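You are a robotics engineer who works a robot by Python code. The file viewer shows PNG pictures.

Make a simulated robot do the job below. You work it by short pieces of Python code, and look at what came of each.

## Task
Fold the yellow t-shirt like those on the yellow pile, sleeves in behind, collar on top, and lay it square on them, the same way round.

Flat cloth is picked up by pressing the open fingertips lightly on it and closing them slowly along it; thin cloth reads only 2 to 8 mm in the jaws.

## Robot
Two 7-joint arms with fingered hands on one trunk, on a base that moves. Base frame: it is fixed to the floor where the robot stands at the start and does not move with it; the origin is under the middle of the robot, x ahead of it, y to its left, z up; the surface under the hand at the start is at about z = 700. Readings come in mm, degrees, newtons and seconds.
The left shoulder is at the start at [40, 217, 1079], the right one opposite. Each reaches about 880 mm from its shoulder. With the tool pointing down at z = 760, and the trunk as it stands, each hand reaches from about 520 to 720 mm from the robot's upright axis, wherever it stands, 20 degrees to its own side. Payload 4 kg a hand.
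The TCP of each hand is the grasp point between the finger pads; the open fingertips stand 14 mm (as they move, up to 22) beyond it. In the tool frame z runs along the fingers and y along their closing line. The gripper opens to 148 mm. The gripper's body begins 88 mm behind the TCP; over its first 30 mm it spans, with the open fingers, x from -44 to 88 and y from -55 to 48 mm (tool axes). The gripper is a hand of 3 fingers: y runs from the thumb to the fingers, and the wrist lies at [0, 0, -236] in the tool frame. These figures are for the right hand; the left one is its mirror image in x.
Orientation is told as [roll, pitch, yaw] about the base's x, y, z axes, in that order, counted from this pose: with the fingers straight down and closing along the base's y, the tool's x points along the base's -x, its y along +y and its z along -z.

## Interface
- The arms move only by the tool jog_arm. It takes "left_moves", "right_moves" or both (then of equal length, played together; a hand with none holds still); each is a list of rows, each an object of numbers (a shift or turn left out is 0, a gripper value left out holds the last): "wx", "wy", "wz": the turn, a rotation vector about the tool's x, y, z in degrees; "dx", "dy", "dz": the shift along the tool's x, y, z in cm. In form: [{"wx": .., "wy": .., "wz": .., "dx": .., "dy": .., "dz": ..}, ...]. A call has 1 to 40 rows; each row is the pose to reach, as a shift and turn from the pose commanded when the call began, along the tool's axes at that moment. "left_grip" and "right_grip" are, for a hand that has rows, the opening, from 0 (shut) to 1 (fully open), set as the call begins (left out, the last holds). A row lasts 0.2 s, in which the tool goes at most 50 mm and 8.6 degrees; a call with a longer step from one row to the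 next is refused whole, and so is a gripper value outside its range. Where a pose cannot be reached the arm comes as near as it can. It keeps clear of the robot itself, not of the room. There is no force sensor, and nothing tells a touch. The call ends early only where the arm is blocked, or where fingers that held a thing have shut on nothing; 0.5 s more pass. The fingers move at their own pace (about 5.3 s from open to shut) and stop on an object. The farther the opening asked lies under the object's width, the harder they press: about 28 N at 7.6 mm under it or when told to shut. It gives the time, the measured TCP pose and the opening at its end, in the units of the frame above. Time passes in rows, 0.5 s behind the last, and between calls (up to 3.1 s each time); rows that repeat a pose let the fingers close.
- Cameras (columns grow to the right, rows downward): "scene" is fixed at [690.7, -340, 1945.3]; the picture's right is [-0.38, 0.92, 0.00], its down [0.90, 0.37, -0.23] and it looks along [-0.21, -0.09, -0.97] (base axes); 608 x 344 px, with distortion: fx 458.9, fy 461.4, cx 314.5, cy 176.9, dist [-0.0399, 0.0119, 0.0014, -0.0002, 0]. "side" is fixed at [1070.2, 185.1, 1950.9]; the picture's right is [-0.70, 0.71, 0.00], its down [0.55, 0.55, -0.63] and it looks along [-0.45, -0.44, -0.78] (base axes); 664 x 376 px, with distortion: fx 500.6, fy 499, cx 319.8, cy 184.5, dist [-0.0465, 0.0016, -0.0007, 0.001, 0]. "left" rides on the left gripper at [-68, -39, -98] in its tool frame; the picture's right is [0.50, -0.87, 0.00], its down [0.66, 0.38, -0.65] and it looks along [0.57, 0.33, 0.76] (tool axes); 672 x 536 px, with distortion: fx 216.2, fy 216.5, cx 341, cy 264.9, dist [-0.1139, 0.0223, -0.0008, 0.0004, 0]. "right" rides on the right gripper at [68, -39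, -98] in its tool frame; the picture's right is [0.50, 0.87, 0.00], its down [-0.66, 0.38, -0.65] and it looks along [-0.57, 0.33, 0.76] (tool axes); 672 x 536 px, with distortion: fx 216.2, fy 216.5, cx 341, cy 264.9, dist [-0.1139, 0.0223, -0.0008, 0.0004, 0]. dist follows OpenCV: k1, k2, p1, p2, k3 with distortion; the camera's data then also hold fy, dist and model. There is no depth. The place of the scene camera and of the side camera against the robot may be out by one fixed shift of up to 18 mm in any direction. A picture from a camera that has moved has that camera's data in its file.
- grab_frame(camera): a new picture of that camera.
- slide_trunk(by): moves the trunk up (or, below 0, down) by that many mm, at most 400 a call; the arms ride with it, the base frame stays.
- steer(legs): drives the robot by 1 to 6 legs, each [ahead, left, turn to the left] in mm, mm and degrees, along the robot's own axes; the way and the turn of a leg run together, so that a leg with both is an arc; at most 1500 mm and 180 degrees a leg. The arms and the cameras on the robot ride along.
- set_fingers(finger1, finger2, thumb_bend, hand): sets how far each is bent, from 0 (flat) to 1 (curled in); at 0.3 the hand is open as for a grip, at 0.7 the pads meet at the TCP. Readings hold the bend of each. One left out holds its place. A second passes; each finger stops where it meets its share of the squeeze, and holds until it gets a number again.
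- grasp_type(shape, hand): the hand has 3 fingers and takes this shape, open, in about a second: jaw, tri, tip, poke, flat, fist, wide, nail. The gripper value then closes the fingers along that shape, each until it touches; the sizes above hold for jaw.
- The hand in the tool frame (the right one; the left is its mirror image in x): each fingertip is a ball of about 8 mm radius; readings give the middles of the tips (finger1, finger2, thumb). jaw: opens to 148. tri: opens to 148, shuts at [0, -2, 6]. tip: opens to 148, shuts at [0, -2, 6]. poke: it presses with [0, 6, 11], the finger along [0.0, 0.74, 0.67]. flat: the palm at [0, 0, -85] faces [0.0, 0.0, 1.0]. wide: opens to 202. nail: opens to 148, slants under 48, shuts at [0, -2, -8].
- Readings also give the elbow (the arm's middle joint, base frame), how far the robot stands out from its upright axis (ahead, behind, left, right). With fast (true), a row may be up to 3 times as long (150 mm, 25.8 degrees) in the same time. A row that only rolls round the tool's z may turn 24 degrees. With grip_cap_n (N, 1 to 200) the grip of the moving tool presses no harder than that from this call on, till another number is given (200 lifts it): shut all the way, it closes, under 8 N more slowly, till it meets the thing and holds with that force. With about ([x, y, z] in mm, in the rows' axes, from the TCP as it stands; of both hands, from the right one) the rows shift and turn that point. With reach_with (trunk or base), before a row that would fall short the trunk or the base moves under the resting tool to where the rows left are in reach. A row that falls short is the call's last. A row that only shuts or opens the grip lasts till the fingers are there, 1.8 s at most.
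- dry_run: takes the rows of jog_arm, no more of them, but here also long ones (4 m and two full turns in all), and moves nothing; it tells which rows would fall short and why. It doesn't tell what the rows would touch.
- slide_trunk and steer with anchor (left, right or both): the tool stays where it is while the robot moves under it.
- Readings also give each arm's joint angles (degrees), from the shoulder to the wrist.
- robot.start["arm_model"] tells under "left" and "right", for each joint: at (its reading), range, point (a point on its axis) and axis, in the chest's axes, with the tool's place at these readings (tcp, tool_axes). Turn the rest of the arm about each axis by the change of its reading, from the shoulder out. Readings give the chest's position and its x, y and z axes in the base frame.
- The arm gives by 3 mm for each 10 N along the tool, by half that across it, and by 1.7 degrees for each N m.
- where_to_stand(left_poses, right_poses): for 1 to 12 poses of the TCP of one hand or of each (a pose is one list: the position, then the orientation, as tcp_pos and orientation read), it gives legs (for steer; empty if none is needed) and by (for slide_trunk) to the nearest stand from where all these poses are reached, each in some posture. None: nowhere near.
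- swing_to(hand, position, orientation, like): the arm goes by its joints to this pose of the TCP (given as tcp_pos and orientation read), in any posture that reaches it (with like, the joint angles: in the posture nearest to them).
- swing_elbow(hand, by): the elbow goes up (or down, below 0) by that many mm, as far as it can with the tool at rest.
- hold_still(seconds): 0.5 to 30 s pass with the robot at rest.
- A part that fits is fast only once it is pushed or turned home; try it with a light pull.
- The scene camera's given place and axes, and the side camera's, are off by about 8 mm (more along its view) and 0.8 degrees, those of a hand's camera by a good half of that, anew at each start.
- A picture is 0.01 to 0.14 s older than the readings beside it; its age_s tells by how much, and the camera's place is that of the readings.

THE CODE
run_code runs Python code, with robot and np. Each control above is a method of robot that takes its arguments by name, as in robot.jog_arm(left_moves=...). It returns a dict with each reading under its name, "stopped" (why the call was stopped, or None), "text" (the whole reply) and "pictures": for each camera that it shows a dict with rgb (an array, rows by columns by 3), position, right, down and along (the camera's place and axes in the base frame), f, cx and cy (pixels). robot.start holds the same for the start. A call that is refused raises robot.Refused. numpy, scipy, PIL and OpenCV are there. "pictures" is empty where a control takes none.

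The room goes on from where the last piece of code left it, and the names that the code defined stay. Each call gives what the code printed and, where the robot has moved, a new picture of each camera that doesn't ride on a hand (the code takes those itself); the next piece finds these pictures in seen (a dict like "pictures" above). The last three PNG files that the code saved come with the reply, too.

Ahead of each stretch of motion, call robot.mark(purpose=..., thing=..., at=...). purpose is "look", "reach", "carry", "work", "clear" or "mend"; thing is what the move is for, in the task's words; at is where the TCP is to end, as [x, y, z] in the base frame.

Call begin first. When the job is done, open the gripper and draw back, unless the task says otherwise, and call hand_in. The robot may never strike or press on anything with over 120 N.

Request:
begin()

```text
The code runs in /workdir/runs/start0.
time: 0.0
left_tcp_pos: [449.0, -58.5, 993.6]
left_orientation: [0.0, 0.1, 0.0]
left_opening: 147.8
left_shape: jaw
left_bend: [0.3, 0.3, 0.3]
left_fingertips: [[-71.6, 40.6, 6.9], [71.0, 41.3, 6.6], [-0.1, -81.9, 5.3]]
left_joint angles: [111.0, 4.4, -90.4, 87.1, -106.2, 112.7, -43.8]
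left_elbow: [382.0, 215.0, 1210.0]
right_tcp_pos: [339.3, -484.7, 1026.3]
right_orientation: [0.1, 0.1, 0.0]
right_opening: 147.8
right_shape: jaw
right_bend: [0.3, 0.3, 0.3]
right_fingertips: [[70.9, 41.1, 6.2], [-72.0, 41.4, 6.0], [0.0, -82.3, 6.1]]
right_joint angles: [107.9, -4.4, 73.6, 106.5, 22.8, 126.4, -61.6]
right_elbow: [386.0, -217.0, 1200.0]
trunk travel left (down, up): [-249.0, 257.0]
robot x, y, heading: [-0.3, -0.9, 0.0]
stands out: [540.0, 280.0, 280.0, 580.0]
chest position: [5.0, -1.3, 1078.2]
chest axes: [[1.0, 0.0, -0.0046], [0.0, 1.0, 0.0012], [0.0046, -0.0012, 1.0]]
at 0 s; pictures: scene, side
```

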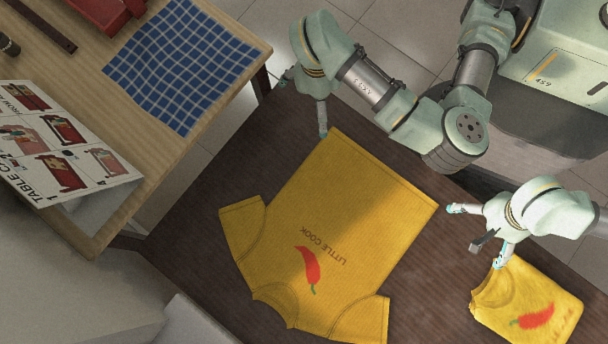

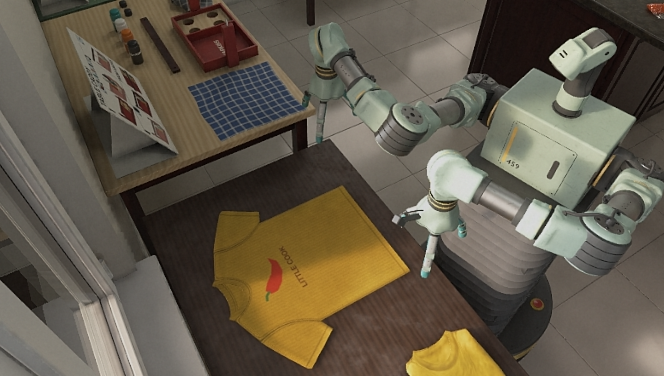

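```python
import numpy as np, cv2
from PIL import Image
print(robot.start.keys())
for k,v in robot.start.items():
    if k not in('pictures','text'): print(k,v)
P={}
for c in ['scene','side','left','right']:
    r=robot.grab_frame(camera=c)
    p=r['pictures'][c]; P[c]=p
    print(c,{k:v for k,v in p.items() if k!='rgb'})
def save(p,name,s=2,box=None):
    im=p['rgb'] if isinstance(p,dict) else p
    if box is not None: im=im[box[1]:box[3],box[0]:box[2]]
    Image.fromarray(cv2.resize(im,None,fx=s,fy=s,interpolation=cv2.INTER_CUBIC)).save(name)
save(P['scene'],'scene.png',2.5);save(P['side'],'side.png',2.5);save(P['left'],'left.png',2);save(P['right'],'right.png',2)
```

```text
dict_keys(['stopped', 'text', 'time', 'left_tcp_pos', 'left_orientation', 'left_opening', 'left_shape', 'left_bend', 'left_fingertips', 'left_joint angles', 'left_elbow', 'right_tcp_pos', 'right_orientation', 'right_opening', 'right_shape', 'right_bend', 'right_fingertips', 'right_joint angles', 'right_elbow', 'trunk travel left (down, up)', 'robot x, y, heading', 'stands out', 'chest position', 'chest axes', 'pictures', 'arm_model'])
stopped None
time 0.0
left_tcp_pos [449.0, -58.5, 993.6]
left_orientation [0.0, 0.1, 0.0]
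left_opening 147.8
left_shape jaw
left_bend [0.3, 0.3, 0.3]
left_fingertips [[-71.6, 40.6, 6.9], [71.0, 41.3, 6.6], [-0.1, -81.9, 5.3]]
left_joint angles [111.0, 4.4, -90.4, 87.1, -106.2, 112.7, -43.8]
left_elbow [382.0, 215.0, 1210.0]
right_tcp_pos [339.3, -484.7, 1026.3]
right_orientation [0.1, 0.1, 0.0]
right_opening 147.8
right_shape jaw
right_bend [0.3, 0.3, 0.3]
right_fingertips [[70.9, 41.1, 6.2], [-72.0, 41.4, 6.0], [0.0, -82.3, 6.1]]
right_joint angles [107.9, -4.4, 73.6, 106.5, 22.8, 126.4, -61.6]
right_elbow [386.0, -217.0, 1200.0]
trunk travel left (down, up) [-249.0, 257.0]
robot x, y, heading [-0.3, -0.9, 0.0]
stands out [540.0, 280.0, 280.0, 580.0]
chest position [5.0, -1.3, 1078.2]
chest axes [[1.0, 0.0, -0.0046], [0.0, 1.0, 0.0012], [0.0046, -0.0012, 1.0]]
arm_model {'left': {'at': [111.03, 4.4, -90.36, 87.08, -106.18, 112.65, -43.84], 'range': [[-66.0, 170.0], [-23.0, 147.0], [-147.0, 147.0], [2.0, 144.0], [-164.0, 164.0], [-164.0, 164.0], [-172.0, 172.0]], 'point': [[35.0, 147.7, 0.8], [35.0, 217.9, 0.7], [136.8, 226.3, 40.4], [376.5, 216.1, 133.7], [415.0, 131.8, 148.2], [437.9, -55.6, 156.1], [438.3, -55.7, 101.1]], 'axis': [[0.0, -1.0, 0.0012], [-0.3632, 0.0011, 0.9317], [-0.929, -0.0771, -0.3621], [0.3628, 0.0051, -0.9319], [-0.121, 0.9918, -0.0416], [0.6203, 0.6012, 0.5038], [-0.0078, 0.0021, 1.0]], 'slides': [False, False, False, False, False, False, False], 'tcp': [439.7, -56.1, -79.6], 'tool_axes': [[-1.0, -0.0006, -0.0078], [-0.0006, 1.0, -0.0021], [0.0078, -0.0021, -1.0]]}, 'right': {'at': [107.93, -4.44, 73.55, 106.49, 22.78, 126.41, -61.56], 'range': [[-66.0, 170.0], [-23.0, 147.0], [-147.0, 147.0], [2.0, 144.0], [-164.0, 164.0], [-164.0, 164.0], [-172.0, 172.0]], 'point': [[35.0, -145.1, 1.2], [35.0, -215.2, 1.3], [138.8, -206.7, 35.3], [380.4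, -215.6, 123.7], [382.1, -304.9, 152.3], [328.1, -482.2, 188.8], [328.5, -482.2, 133.8]], 'axis': [[0.0, -1.0, 0.0012], [0.3122, -0.0012, -0.95], [0.9472, 0.0778, 0.3112], [0.3203, -0.2834, -0.9039], [-0.286, -0.9386, 0.1929], [0.4154, -0.7617, -0.4972], [0.007, -0.0001, -1.0]], 'slides': [False, False, False, False, False, False, False], 'tcp': [329.7, -482.2, -46.9], 'tool_axes': [[-1.0, 0.0005, -0.007], [0.0005, 1.0, 0.0], [0.007, -0.0001, -1.0]]}}
scene {'position': array([ 690.7, -340. , 1945.3]), 'right': array([-0.3849,  0.923 ,  0.    ]), 'down': array([ 0.8991,  0.3749, -0.226 ]), 'along': array([-0.2086, -0.087 , -0.9741]), 'f': 458.9, 'cx': 314.5, 'cy': 176.9, 'fy': 461.4, 'dist': array([-0.0399,  0.0119,  0.0014, -0.0002,  0.    ]), 'model': 'radial', 'age_s': 0.09}
side {'position': array([1070.2,  185.1, 1950.9]), 'right': array([-0.7044,  0.7098,  0.    ]), 'down': array([ 0.5522,  0.5479, -0.6284]), 'along': array([-0.446 , -0.4426, -0.7779]), 'f': 500.6, 'cx': 319.8, 'cy': 184.5, 'fy': 499.0, 'dist': array([-0.0465,  0.0016, -0.0007,  0.001 ,  0.    ]), 'model': 'radial', 'age_s': 0.1}
left {'position': array([ 517.2,  -97.8, 1091.9]), 'right': array([-4.998e-01, -8.661e-01,  5.000e-04]), 'down': array([-0.6544,  0.378 ,  0.655 ]), 'along': array([-0.5675,  0.3269, -0.7557]), 'f': 216.2, 'cx': 341.0, 'cy': 264.9, 'fy': 216.5, 'dist': array([-0.1139,  0.0223, -0.0008,  0.0004,  0.    ]), 'model': 'radial', 'age_s': 0.035}
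right {'position': array([ 271. , -524.4, 1124.1]), 'right': array([-0.4993,  0.8665,  0.0032]), 'down': array([0.6573, 0.3763, 0.6529]), 'along': array([ 0.5646,  0.328 , -0.7575]), 'f': 216.2, 'cx': 341.0, 'cy': 264.9, 'fy': 216.5, 'dist': array([-0.1139,  0.0223, -0.0008,  0.0004,  0.    ]), 'model': 'radial', 'age_s': 0.016}
at 0 s; pictures: side.png, left.png, right.png
```

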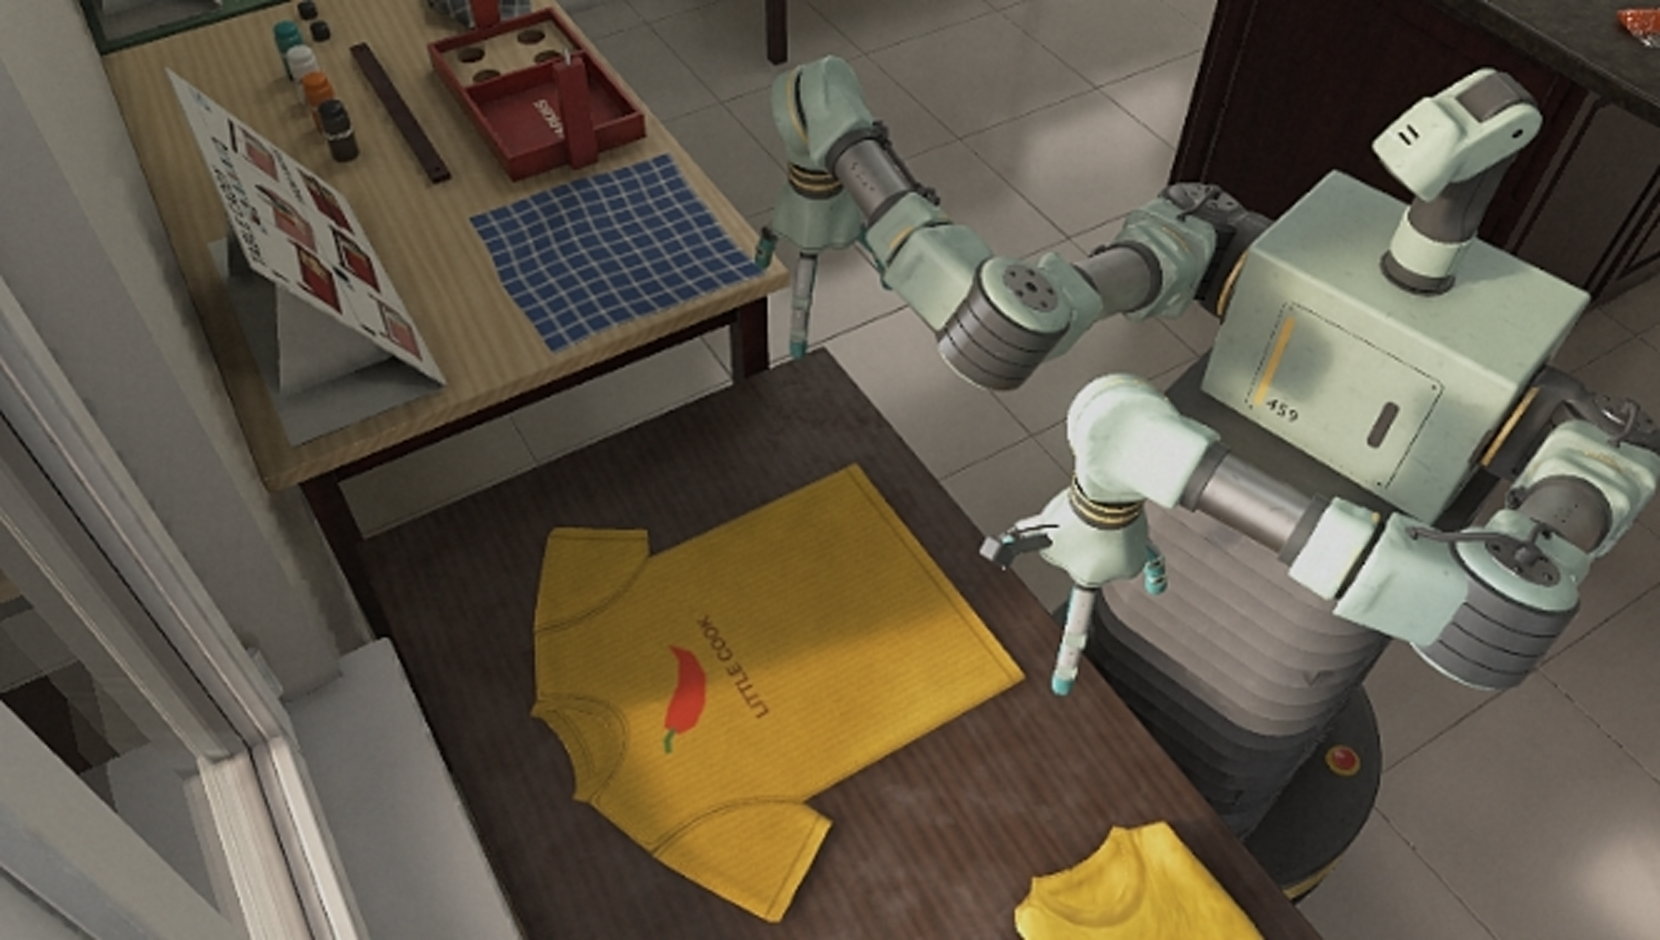

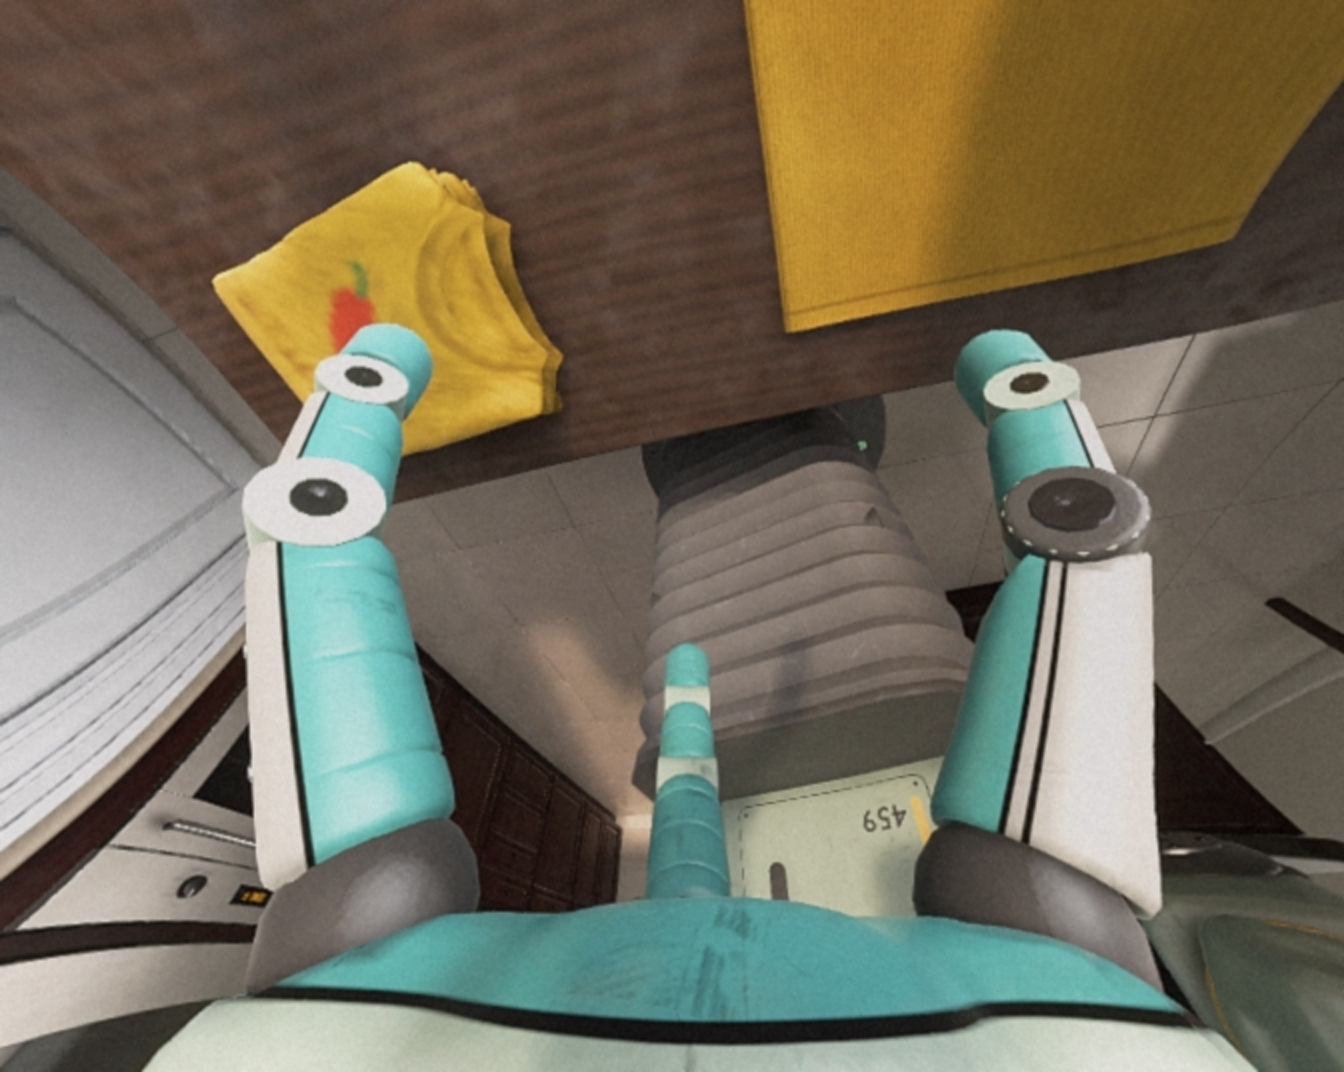

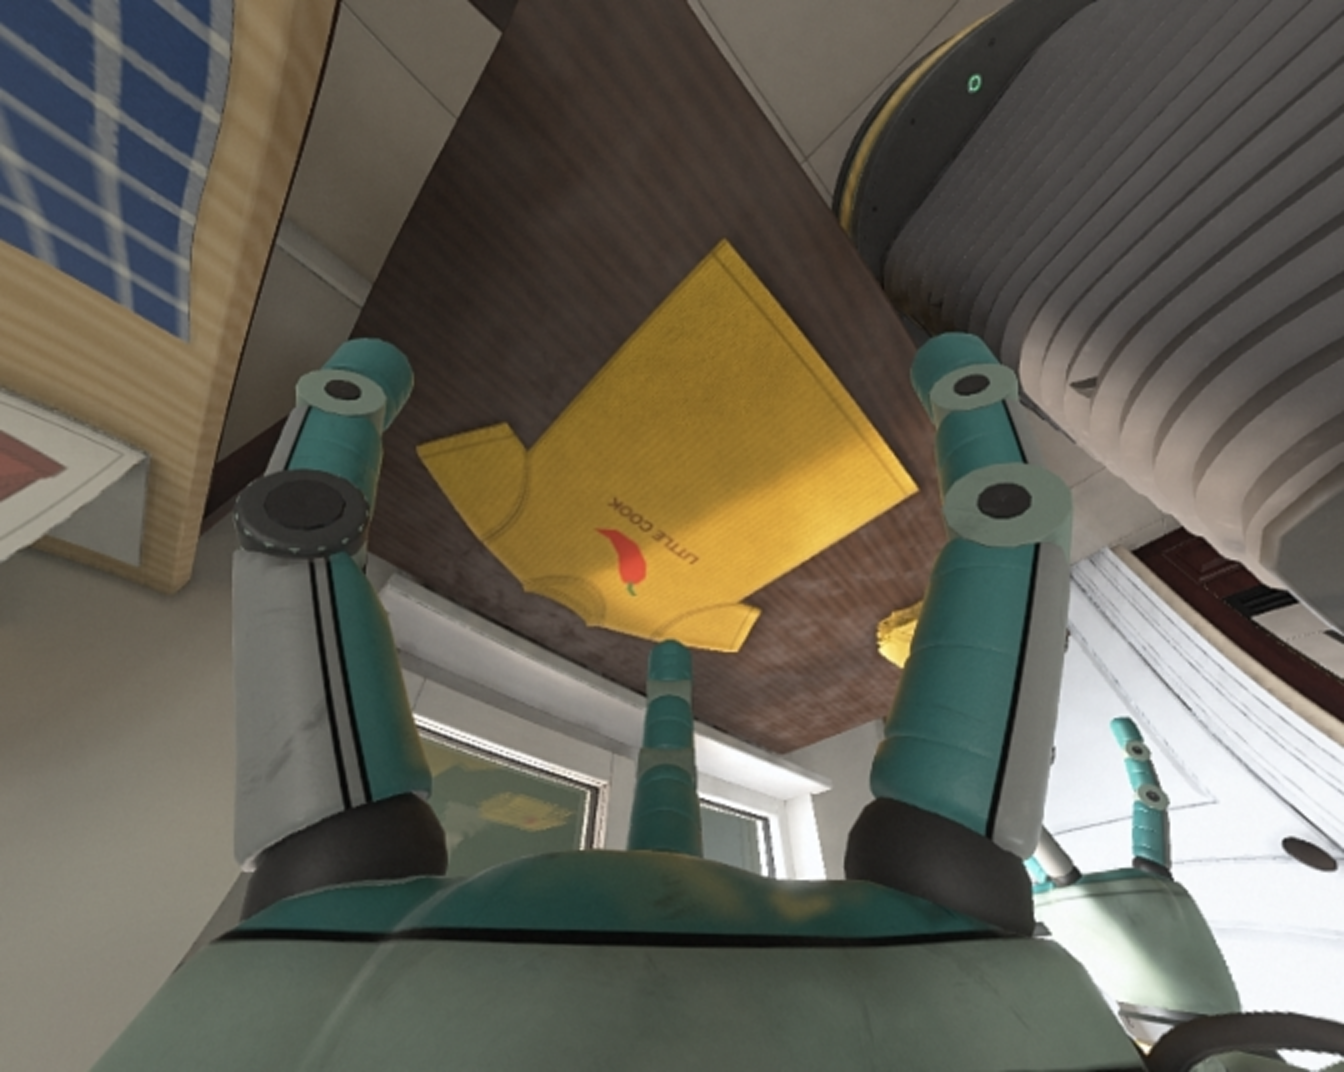

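View /workdir/runs/start0/scene.png

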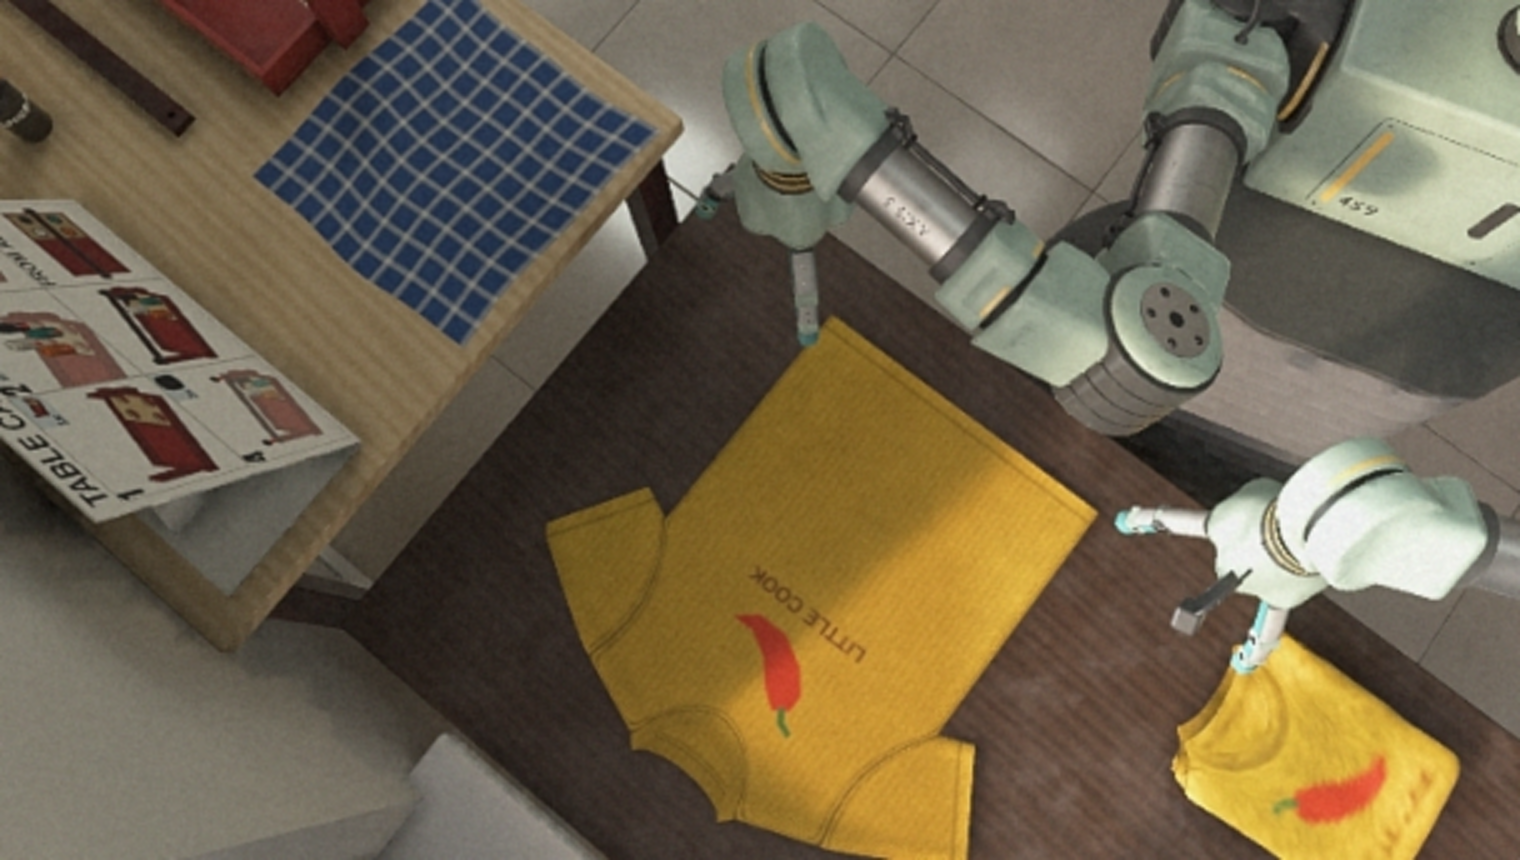

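```python
def K(p): return np.array([[p['f'],0,p['cx']],[0,p['fy'],p['cy']],[0,0,1.]])
def Rm(p):
    R=np.array([p['right'],p['down'],p['along']]); u,s,vt=np.linalg.svd(R); return u@vt
def proj(p,X):
    X=np.asarray(X,float); sh=X.shape[:-1]
    c=(X.reshape(-1,3)-p['position'])@Rm(p).T
    x=c[:,0]/c[:,2];y=c[:,1]/c[:,2];k1,k2,p1,p2,k3=p['dist'];r2=x*x+y*y
    f=1+k1*r2+k2*r2**2+k3*r2**3
    xd=x*f+2*p1*x*y+p2*(r2+2*x*x); yd=y*f+p1*(r2+2*y*y)+2*p2*x*y
    uv=np.stack([xd*p['f']+p['cx'],yd*p['fy']+p['cy']],-1); uv[c[:,2]<=1]=-1e4
    return uv.reshape(sh+(2,))
def ray(p,uv):
    n=cv2.undistortPointsIter(np.array([[uv]],float),K(p),np.array(p['dist']),None,None,(3,100,1e-9))[0,0]
    d=Rm(p).T@np.array([n[0],n[1],1]); return d/np.linalg.norm(d)
def onz(p,uv,z):
    d=ray(p,uv); return p['position']+d*(z-p['position'][2])/d[2]
def tri(obs):
    A=np.zeros((3,3));b=np.zeros(3)
    for p,uv in obs:
        d=ray(p,uv);M=np.eye(3)-np.outer(d,d);A+=M;b+=M@p['position']
    X=np.linalg.solve(A,b)
    return X,[round(float(np.linalg.norm(np.cross(X-p['position'],ray(p,uv)))),1) for p,uv in obs]
def ortho(p,z,xr=(150,950),yr=(-750,450),s=1.2,grid=True,name=None):
    xs=np.arange(xr[1],xr[0],-1/s); ys=np.arange(yr[1],yr[0],-1/s)
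    X,Y=np.meshgrid(xs,ys,indexing='ij'); uv=proj(p,np.stack([X,Y,np.full_like(X,z)],-1)).astype(np.float32)
    im=cv2.remap(p['rgb'],uv[...,0],uv[...,1],cv2.INTER_CUBIC)
    if grid:
        ov=im.copy()
        for x in range(int(np.ceil(xr[0]/50)*50),xr[1],50):
            r=int(round((xr[1]-x)*s)); cv2.line(ov,(0,r),(im.shape[1],r),(255,255,255),1)
        for y in range(int(np.ceil(yr[0]/50)*50),yr[1],50):
            c=int(round((yr[1]-y)*s)); cv2.line(ov,(c,0),(c,im.shape[0]),(255,255,255),1)
        im=cv2.addWeighted(im,.75,ov,.25,0)
        for x in range(int(np.ceil(xr[0]/50)*50),xr[1],50):
            cv2.putText(im,str(x),(2,int((xr[1]-x)*s)),0,.4,(0,255,255),1)
        for y in range(int(np.ceil(yr[0]/50)*50),yr[1],50):
            cv2.putText(im,str(y),(int((yr[1]-y)*s)-12,12),0,.4,(0,255,255),1)
    if name: Image.fromarray(im).save(name)
    return im
def U(u,v,s): return ((u+.5)/s-.5,(v+.5)/s-.5)
pts={'hemR':dict(scene=U(832,317,2.5),side=U(856,463,2.5),left=U(1234,238,2),right=U(725,238,2)),
'hemL':dict(scene=U(1097,514,2.5),side=U(1024,678,2.5),left=U(787,333,2),right=U(919,490,2)),
'slRtop':dict(scene=U(546,524,2.5),side=U(551,528,2.5),right=U(416,447,2)),
'slRbot':dict(scene=U(650,488,2.5),side=U(647,531,2.5),right=U(506,423,2)),
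'pitR':dict(scene=U(666,517,2.5),side=U(649,556,2.5),right=U(527,449,2)),
'slLbot':dict(scene=U(974,744,2.5),side=U(832,821,2.5),right=U(761,609,2)),
'slLtop':dict(side=U(779,922,2.5),right=U(738,652,2)),
'pitL':dict(scene=U(940,735,2.5),side=U(806,801,2.5),right=U(735,603,2)),
'neckR':dict(scene=U(632,747,2.5),side=U(531,714,2.5),right=U(524,591,2)),
'neckL':dict(scene=U(720,822,2.5),side=U(577,799,2.5),right=U(588,626,2)),
}
for n,o in pts.items():
    X,e=tri([(P[c],uv) for c,uv in o.items()]); print(n,X.round(1),e,{c:onz(P[c],uv,702)[:2].round(0).tolist() for c,uv in o.items()})
ortho(P['scene'],702,name='o1.png');ortho(P['side'],702,name='o2.png');ortho(P['left'],702,name='o3.png');
```

```text
hemR [ 285.6 -469.7  708.7] [17.2, 20.7, 8.2, 3.8] {'scene': [269.0, -460.0], 'side': [305.0, -474.0], 'left': [272.0, -484.0], 'right': [287.0, -473.0]}
hemL [ 381.5 -118.9  703.1] [18.6, 18.0, 5.6, 3.1] {'scene': [367.0, -106.0], 'side': [400.0, -125.0], 'left': [376.0, -122.0], 'right': [384.0, -121.0]}
slRtop [ 627.5 -668.7  698.2] [19.5, 16.7, 4.2] {'scene': [610.0, -660.0], 'side': [645.0, -670.0], 'right': [629.0, -671.0]}
slRbot [ 546.6 -580.8  698. ] [19.9, 16.4, 4.9] {'scene': [529.0, -571.0], 'side': [565.0, -582.0], 'right': [548.0, -584.0]}
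pitR [ 568.8 -551.3  695.8] [19.6, 16.4, 4.1] {'scene': [552.0, -542.0], 'side': [587.0, -552.0], 'right': [568.0, -554.0]}
slLbot [ 661.5 -154.8  702.7] [17.2, 14.3, 3.1] {'scene': [647.0, -145.0], 'side': [674.0, -161.0], 'right': [664.0, -156.0]}
slLtop [ 784.  -121.8  700.2] [5.1, 5.1] {'side': [788.0, -125.0], 'right': [778.0, -120.0]}
pitL [ 667.2 -192.7  701.6] [18.7, 10.6, 8.7] {'scene': [652.0, -181.0], 'side': [677.0, -196.0], 'right': [672.0, -200.0]}
neckR [ 805.1 -483.4  698.1] [18.0, 14.1, 5.8] {'scene': [788.0, -476.0], 'side': [820.0, -484.0], 'right': [807.0, -487.0]}
neckL [ 835.5 -367.9  699.4] [15.5, 11.3, 5.5] {'scene': [821.0, -361.0], 'side': [847.0, -369.0], 'right': [838.0, -372.0]}
at 0 s; pictures: o1.png, o2.png, o3.png
```

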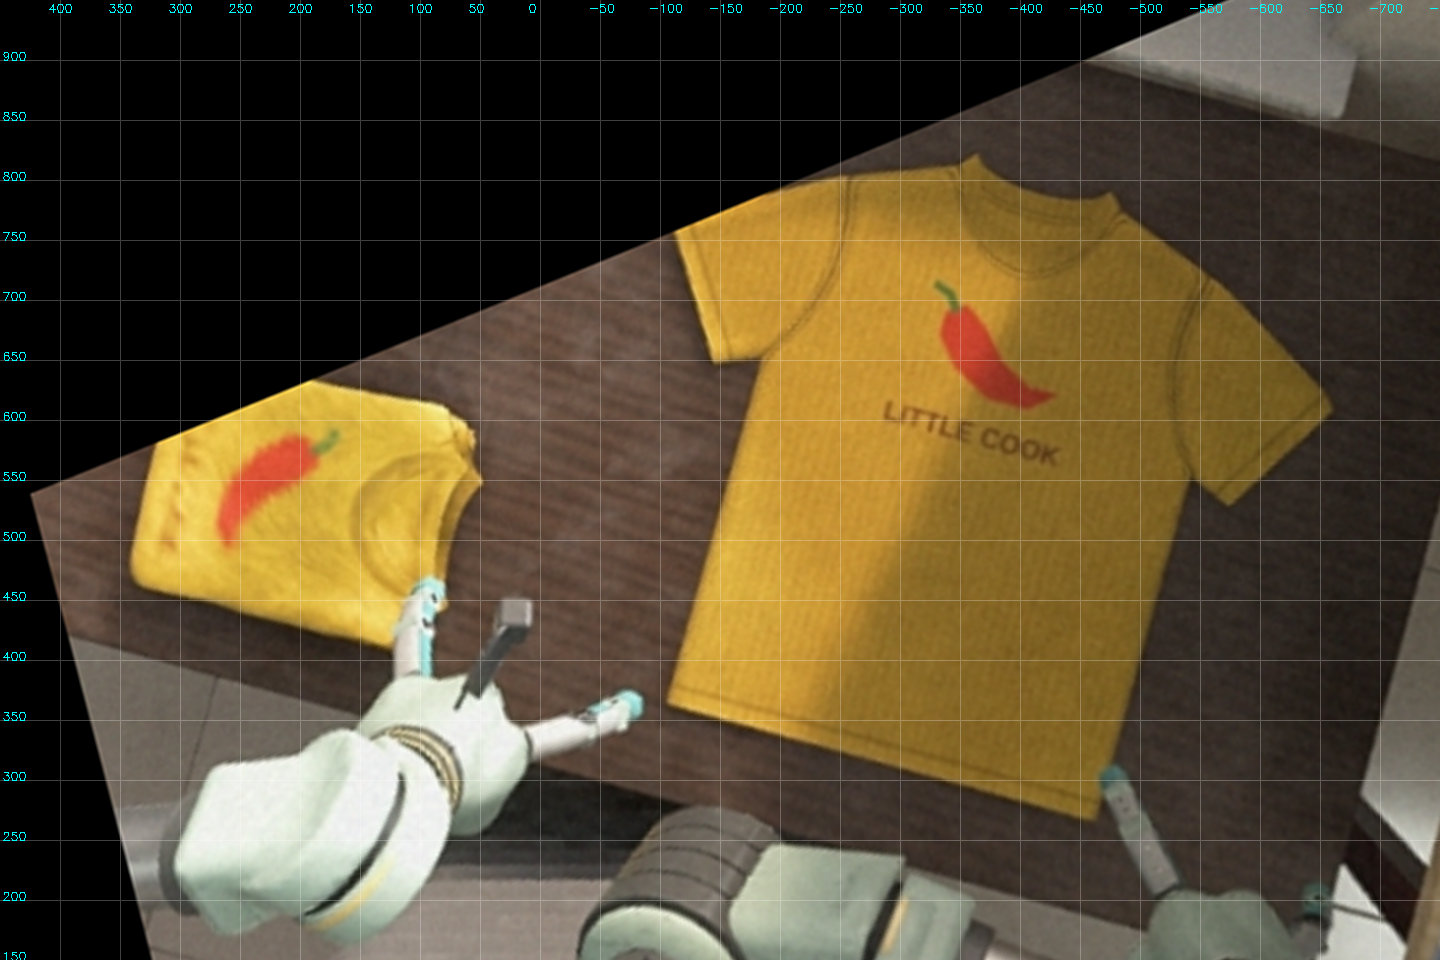

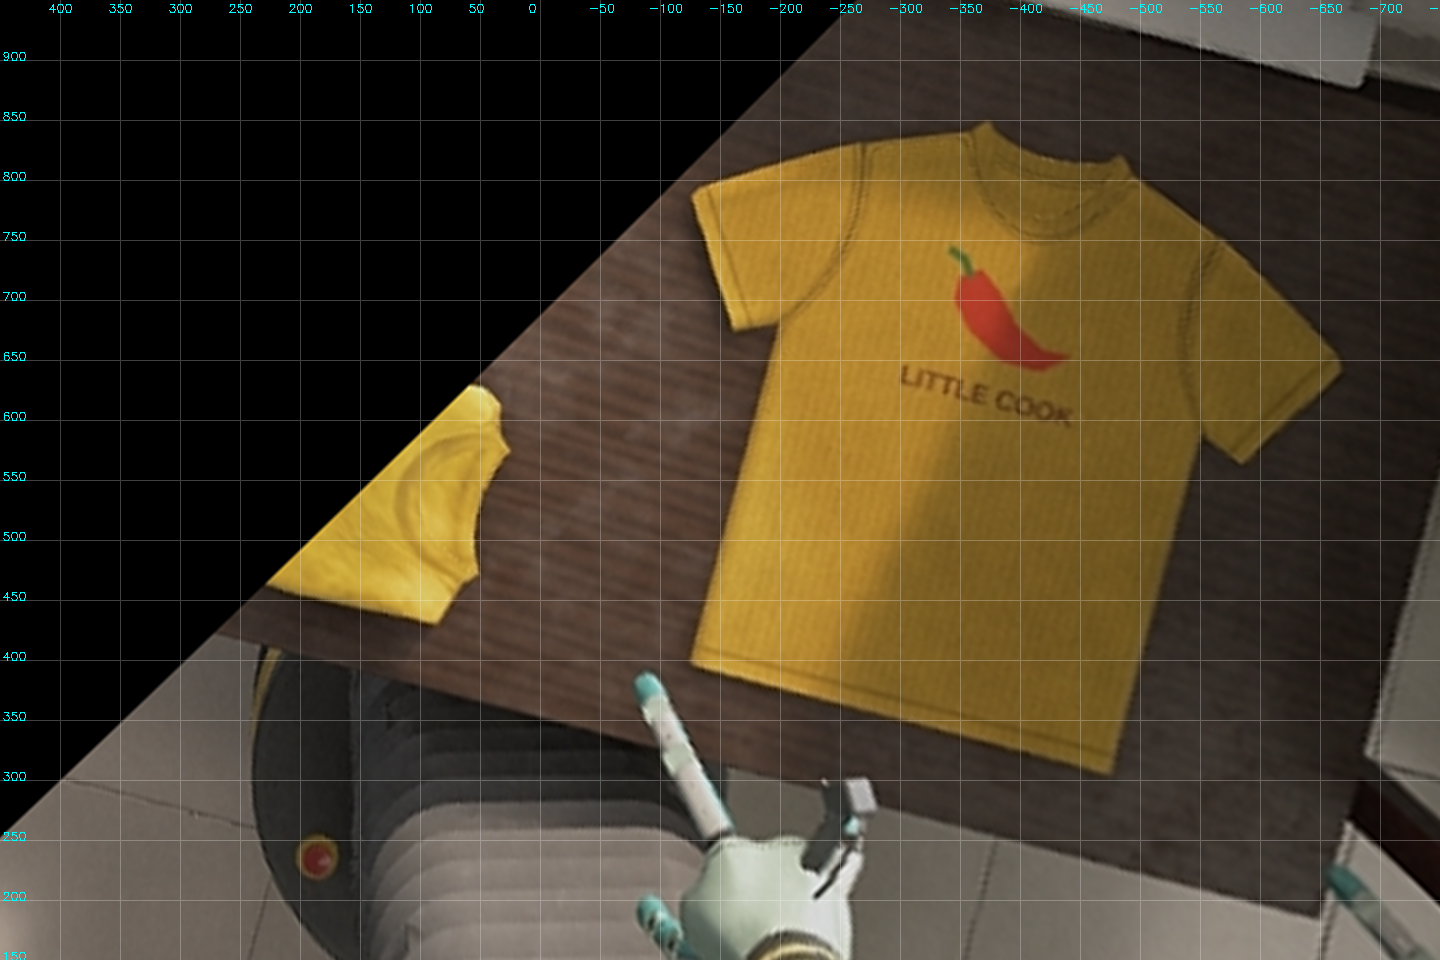

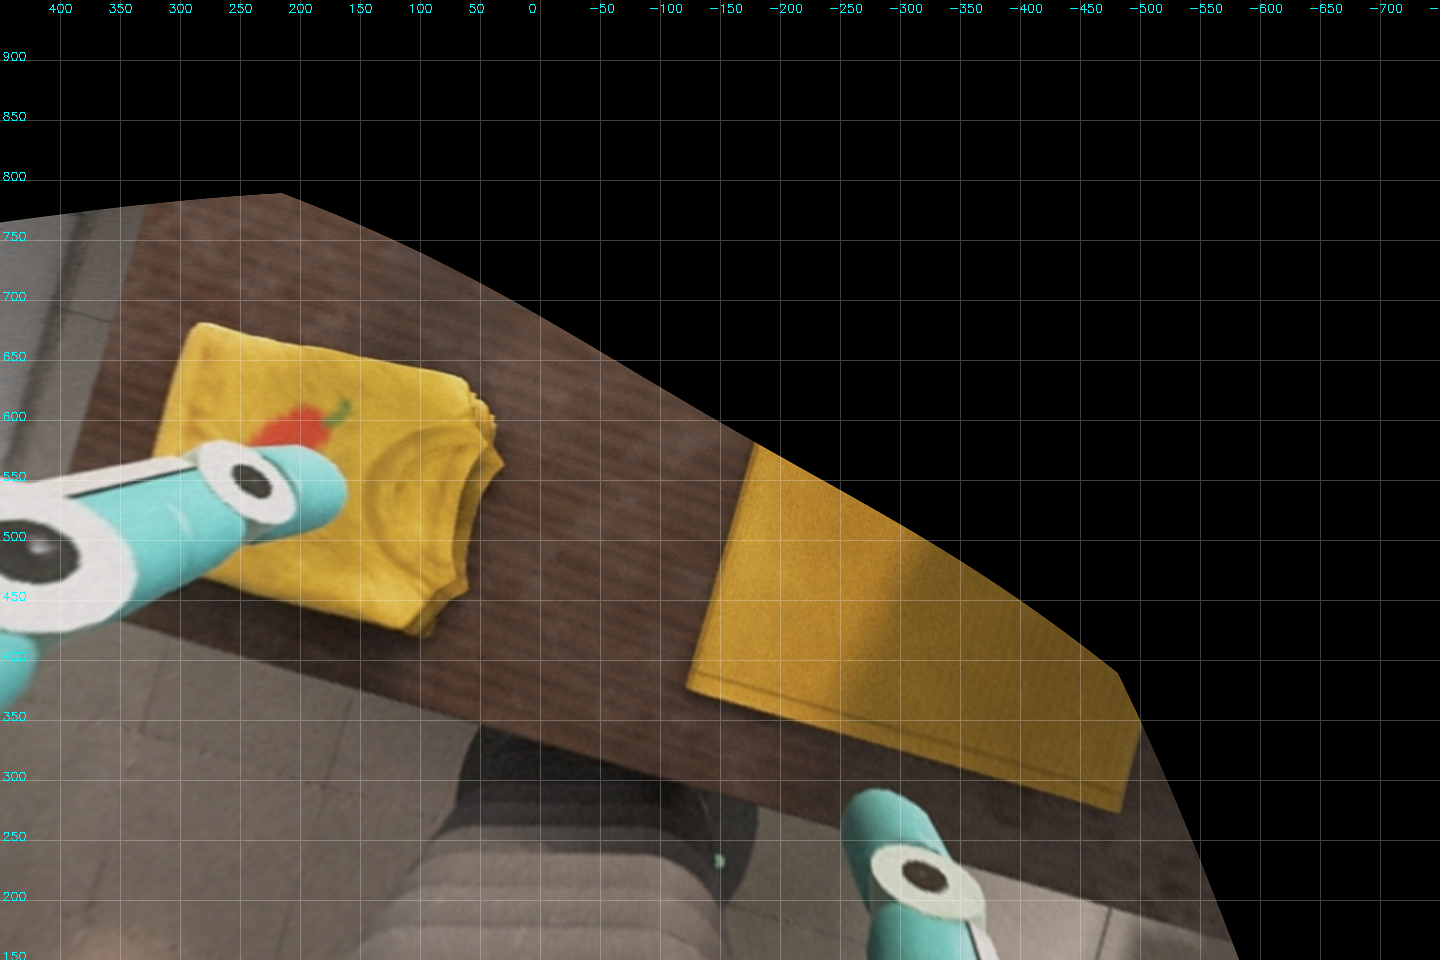

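```python
def avg(c,n=6):
    ps=[robot.grab_frame(camera=c)['pictures'][c] for i in range(n)]
    p=dict(ps[-1]); p['rgb']=np.mean([q['rgb'] for q in ps],0).round().astype(np.uint8); return p
for c in P: P[c]=avg(c)
P0=dict(P)
from scipy.spatial.transform import Rotation as Rot
R0=np.diag([-1.,1,-1])
def Rof(o): return Rot.from_euler('xyz',o,degrees=True).as_matrix()@R0
def tips(r,h): return np.array(r[h+'_tcp_pos'])+np.array(r[h+'_fingertips'])@Rof(r[h+'_orientation']).T
def crop(p,box,s,marks=(),gam=1):
    im=p['rgb'][box[1]:box[3],box[0]:box[2]]
    im=(255*(im/255.)**gam).astype(np.uint8)
    im=cv2.resize(im,None,fx=s,fy=s,interpolation=cv2.INTER_CUBIC)
    for m in marks:
        c=((np.array(m)-box[:2]+.5)*s-.5).round().astype(int); cv2.drawMarker(im,tuple(map(int,c)),(255,0,255),0,10,1)
    return im
T=np.vstack([tips(robot.start,'left'),tips(robot.start,'right')]);print(T)
for c in P: print(c,proj(P[c],T).round(1).tolist())
Image.fromarray(crop(P['scene'],(430,180,608,344),7,proj(P['scene'],T))).save('a.png')
Image.fromarray(crop(P['left'],(90,60,300,250),6)).save('b.png')
Image.fromarray(crop(P['side'],(380,220,540,376),7,proj(P['side'],T))).save('c.png')
```

```text
[[ 520.58784818  -17.9         986.575045  ]
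 [ 377.98858897  -17.2         987.12392837]
 [ 449.09074961 -140.4         988.29983354]
 [ 268.38941217 -443.58924156 1020.29549555]
 [ 411.28954449 -443.28959109 1020.24661112]
 [ 339.28910281 -566.98922815 1020.05637828]]
scene [[490.1, 266.8], [510.9, 203.7], [445.8, 212.2], [345.2, 80.3], [320.3, 138.4], [280.3, 88.1]]
side [[431.6, 272.1], [469.2, 233.2], [408.0, 220.1], [363.4, 110.3], [326.8, 137.0], [312.9, 101.3]]
left [[202.5, 184.6], [340.7, 326.4], [480.8, 187.1], [15650.2, -274.5], [8863081288845.7, -2727443602581.7], [7393077104663.8, -1614117168474.9]]
right [[490.9, 391.4], [561.5, 362.9], [488.2, 369.5], [480.2, 188.1], [340.9, 328.7], [201.1, 188.0]]
at 0 s; pictures: a.png, b.png, c.png
```

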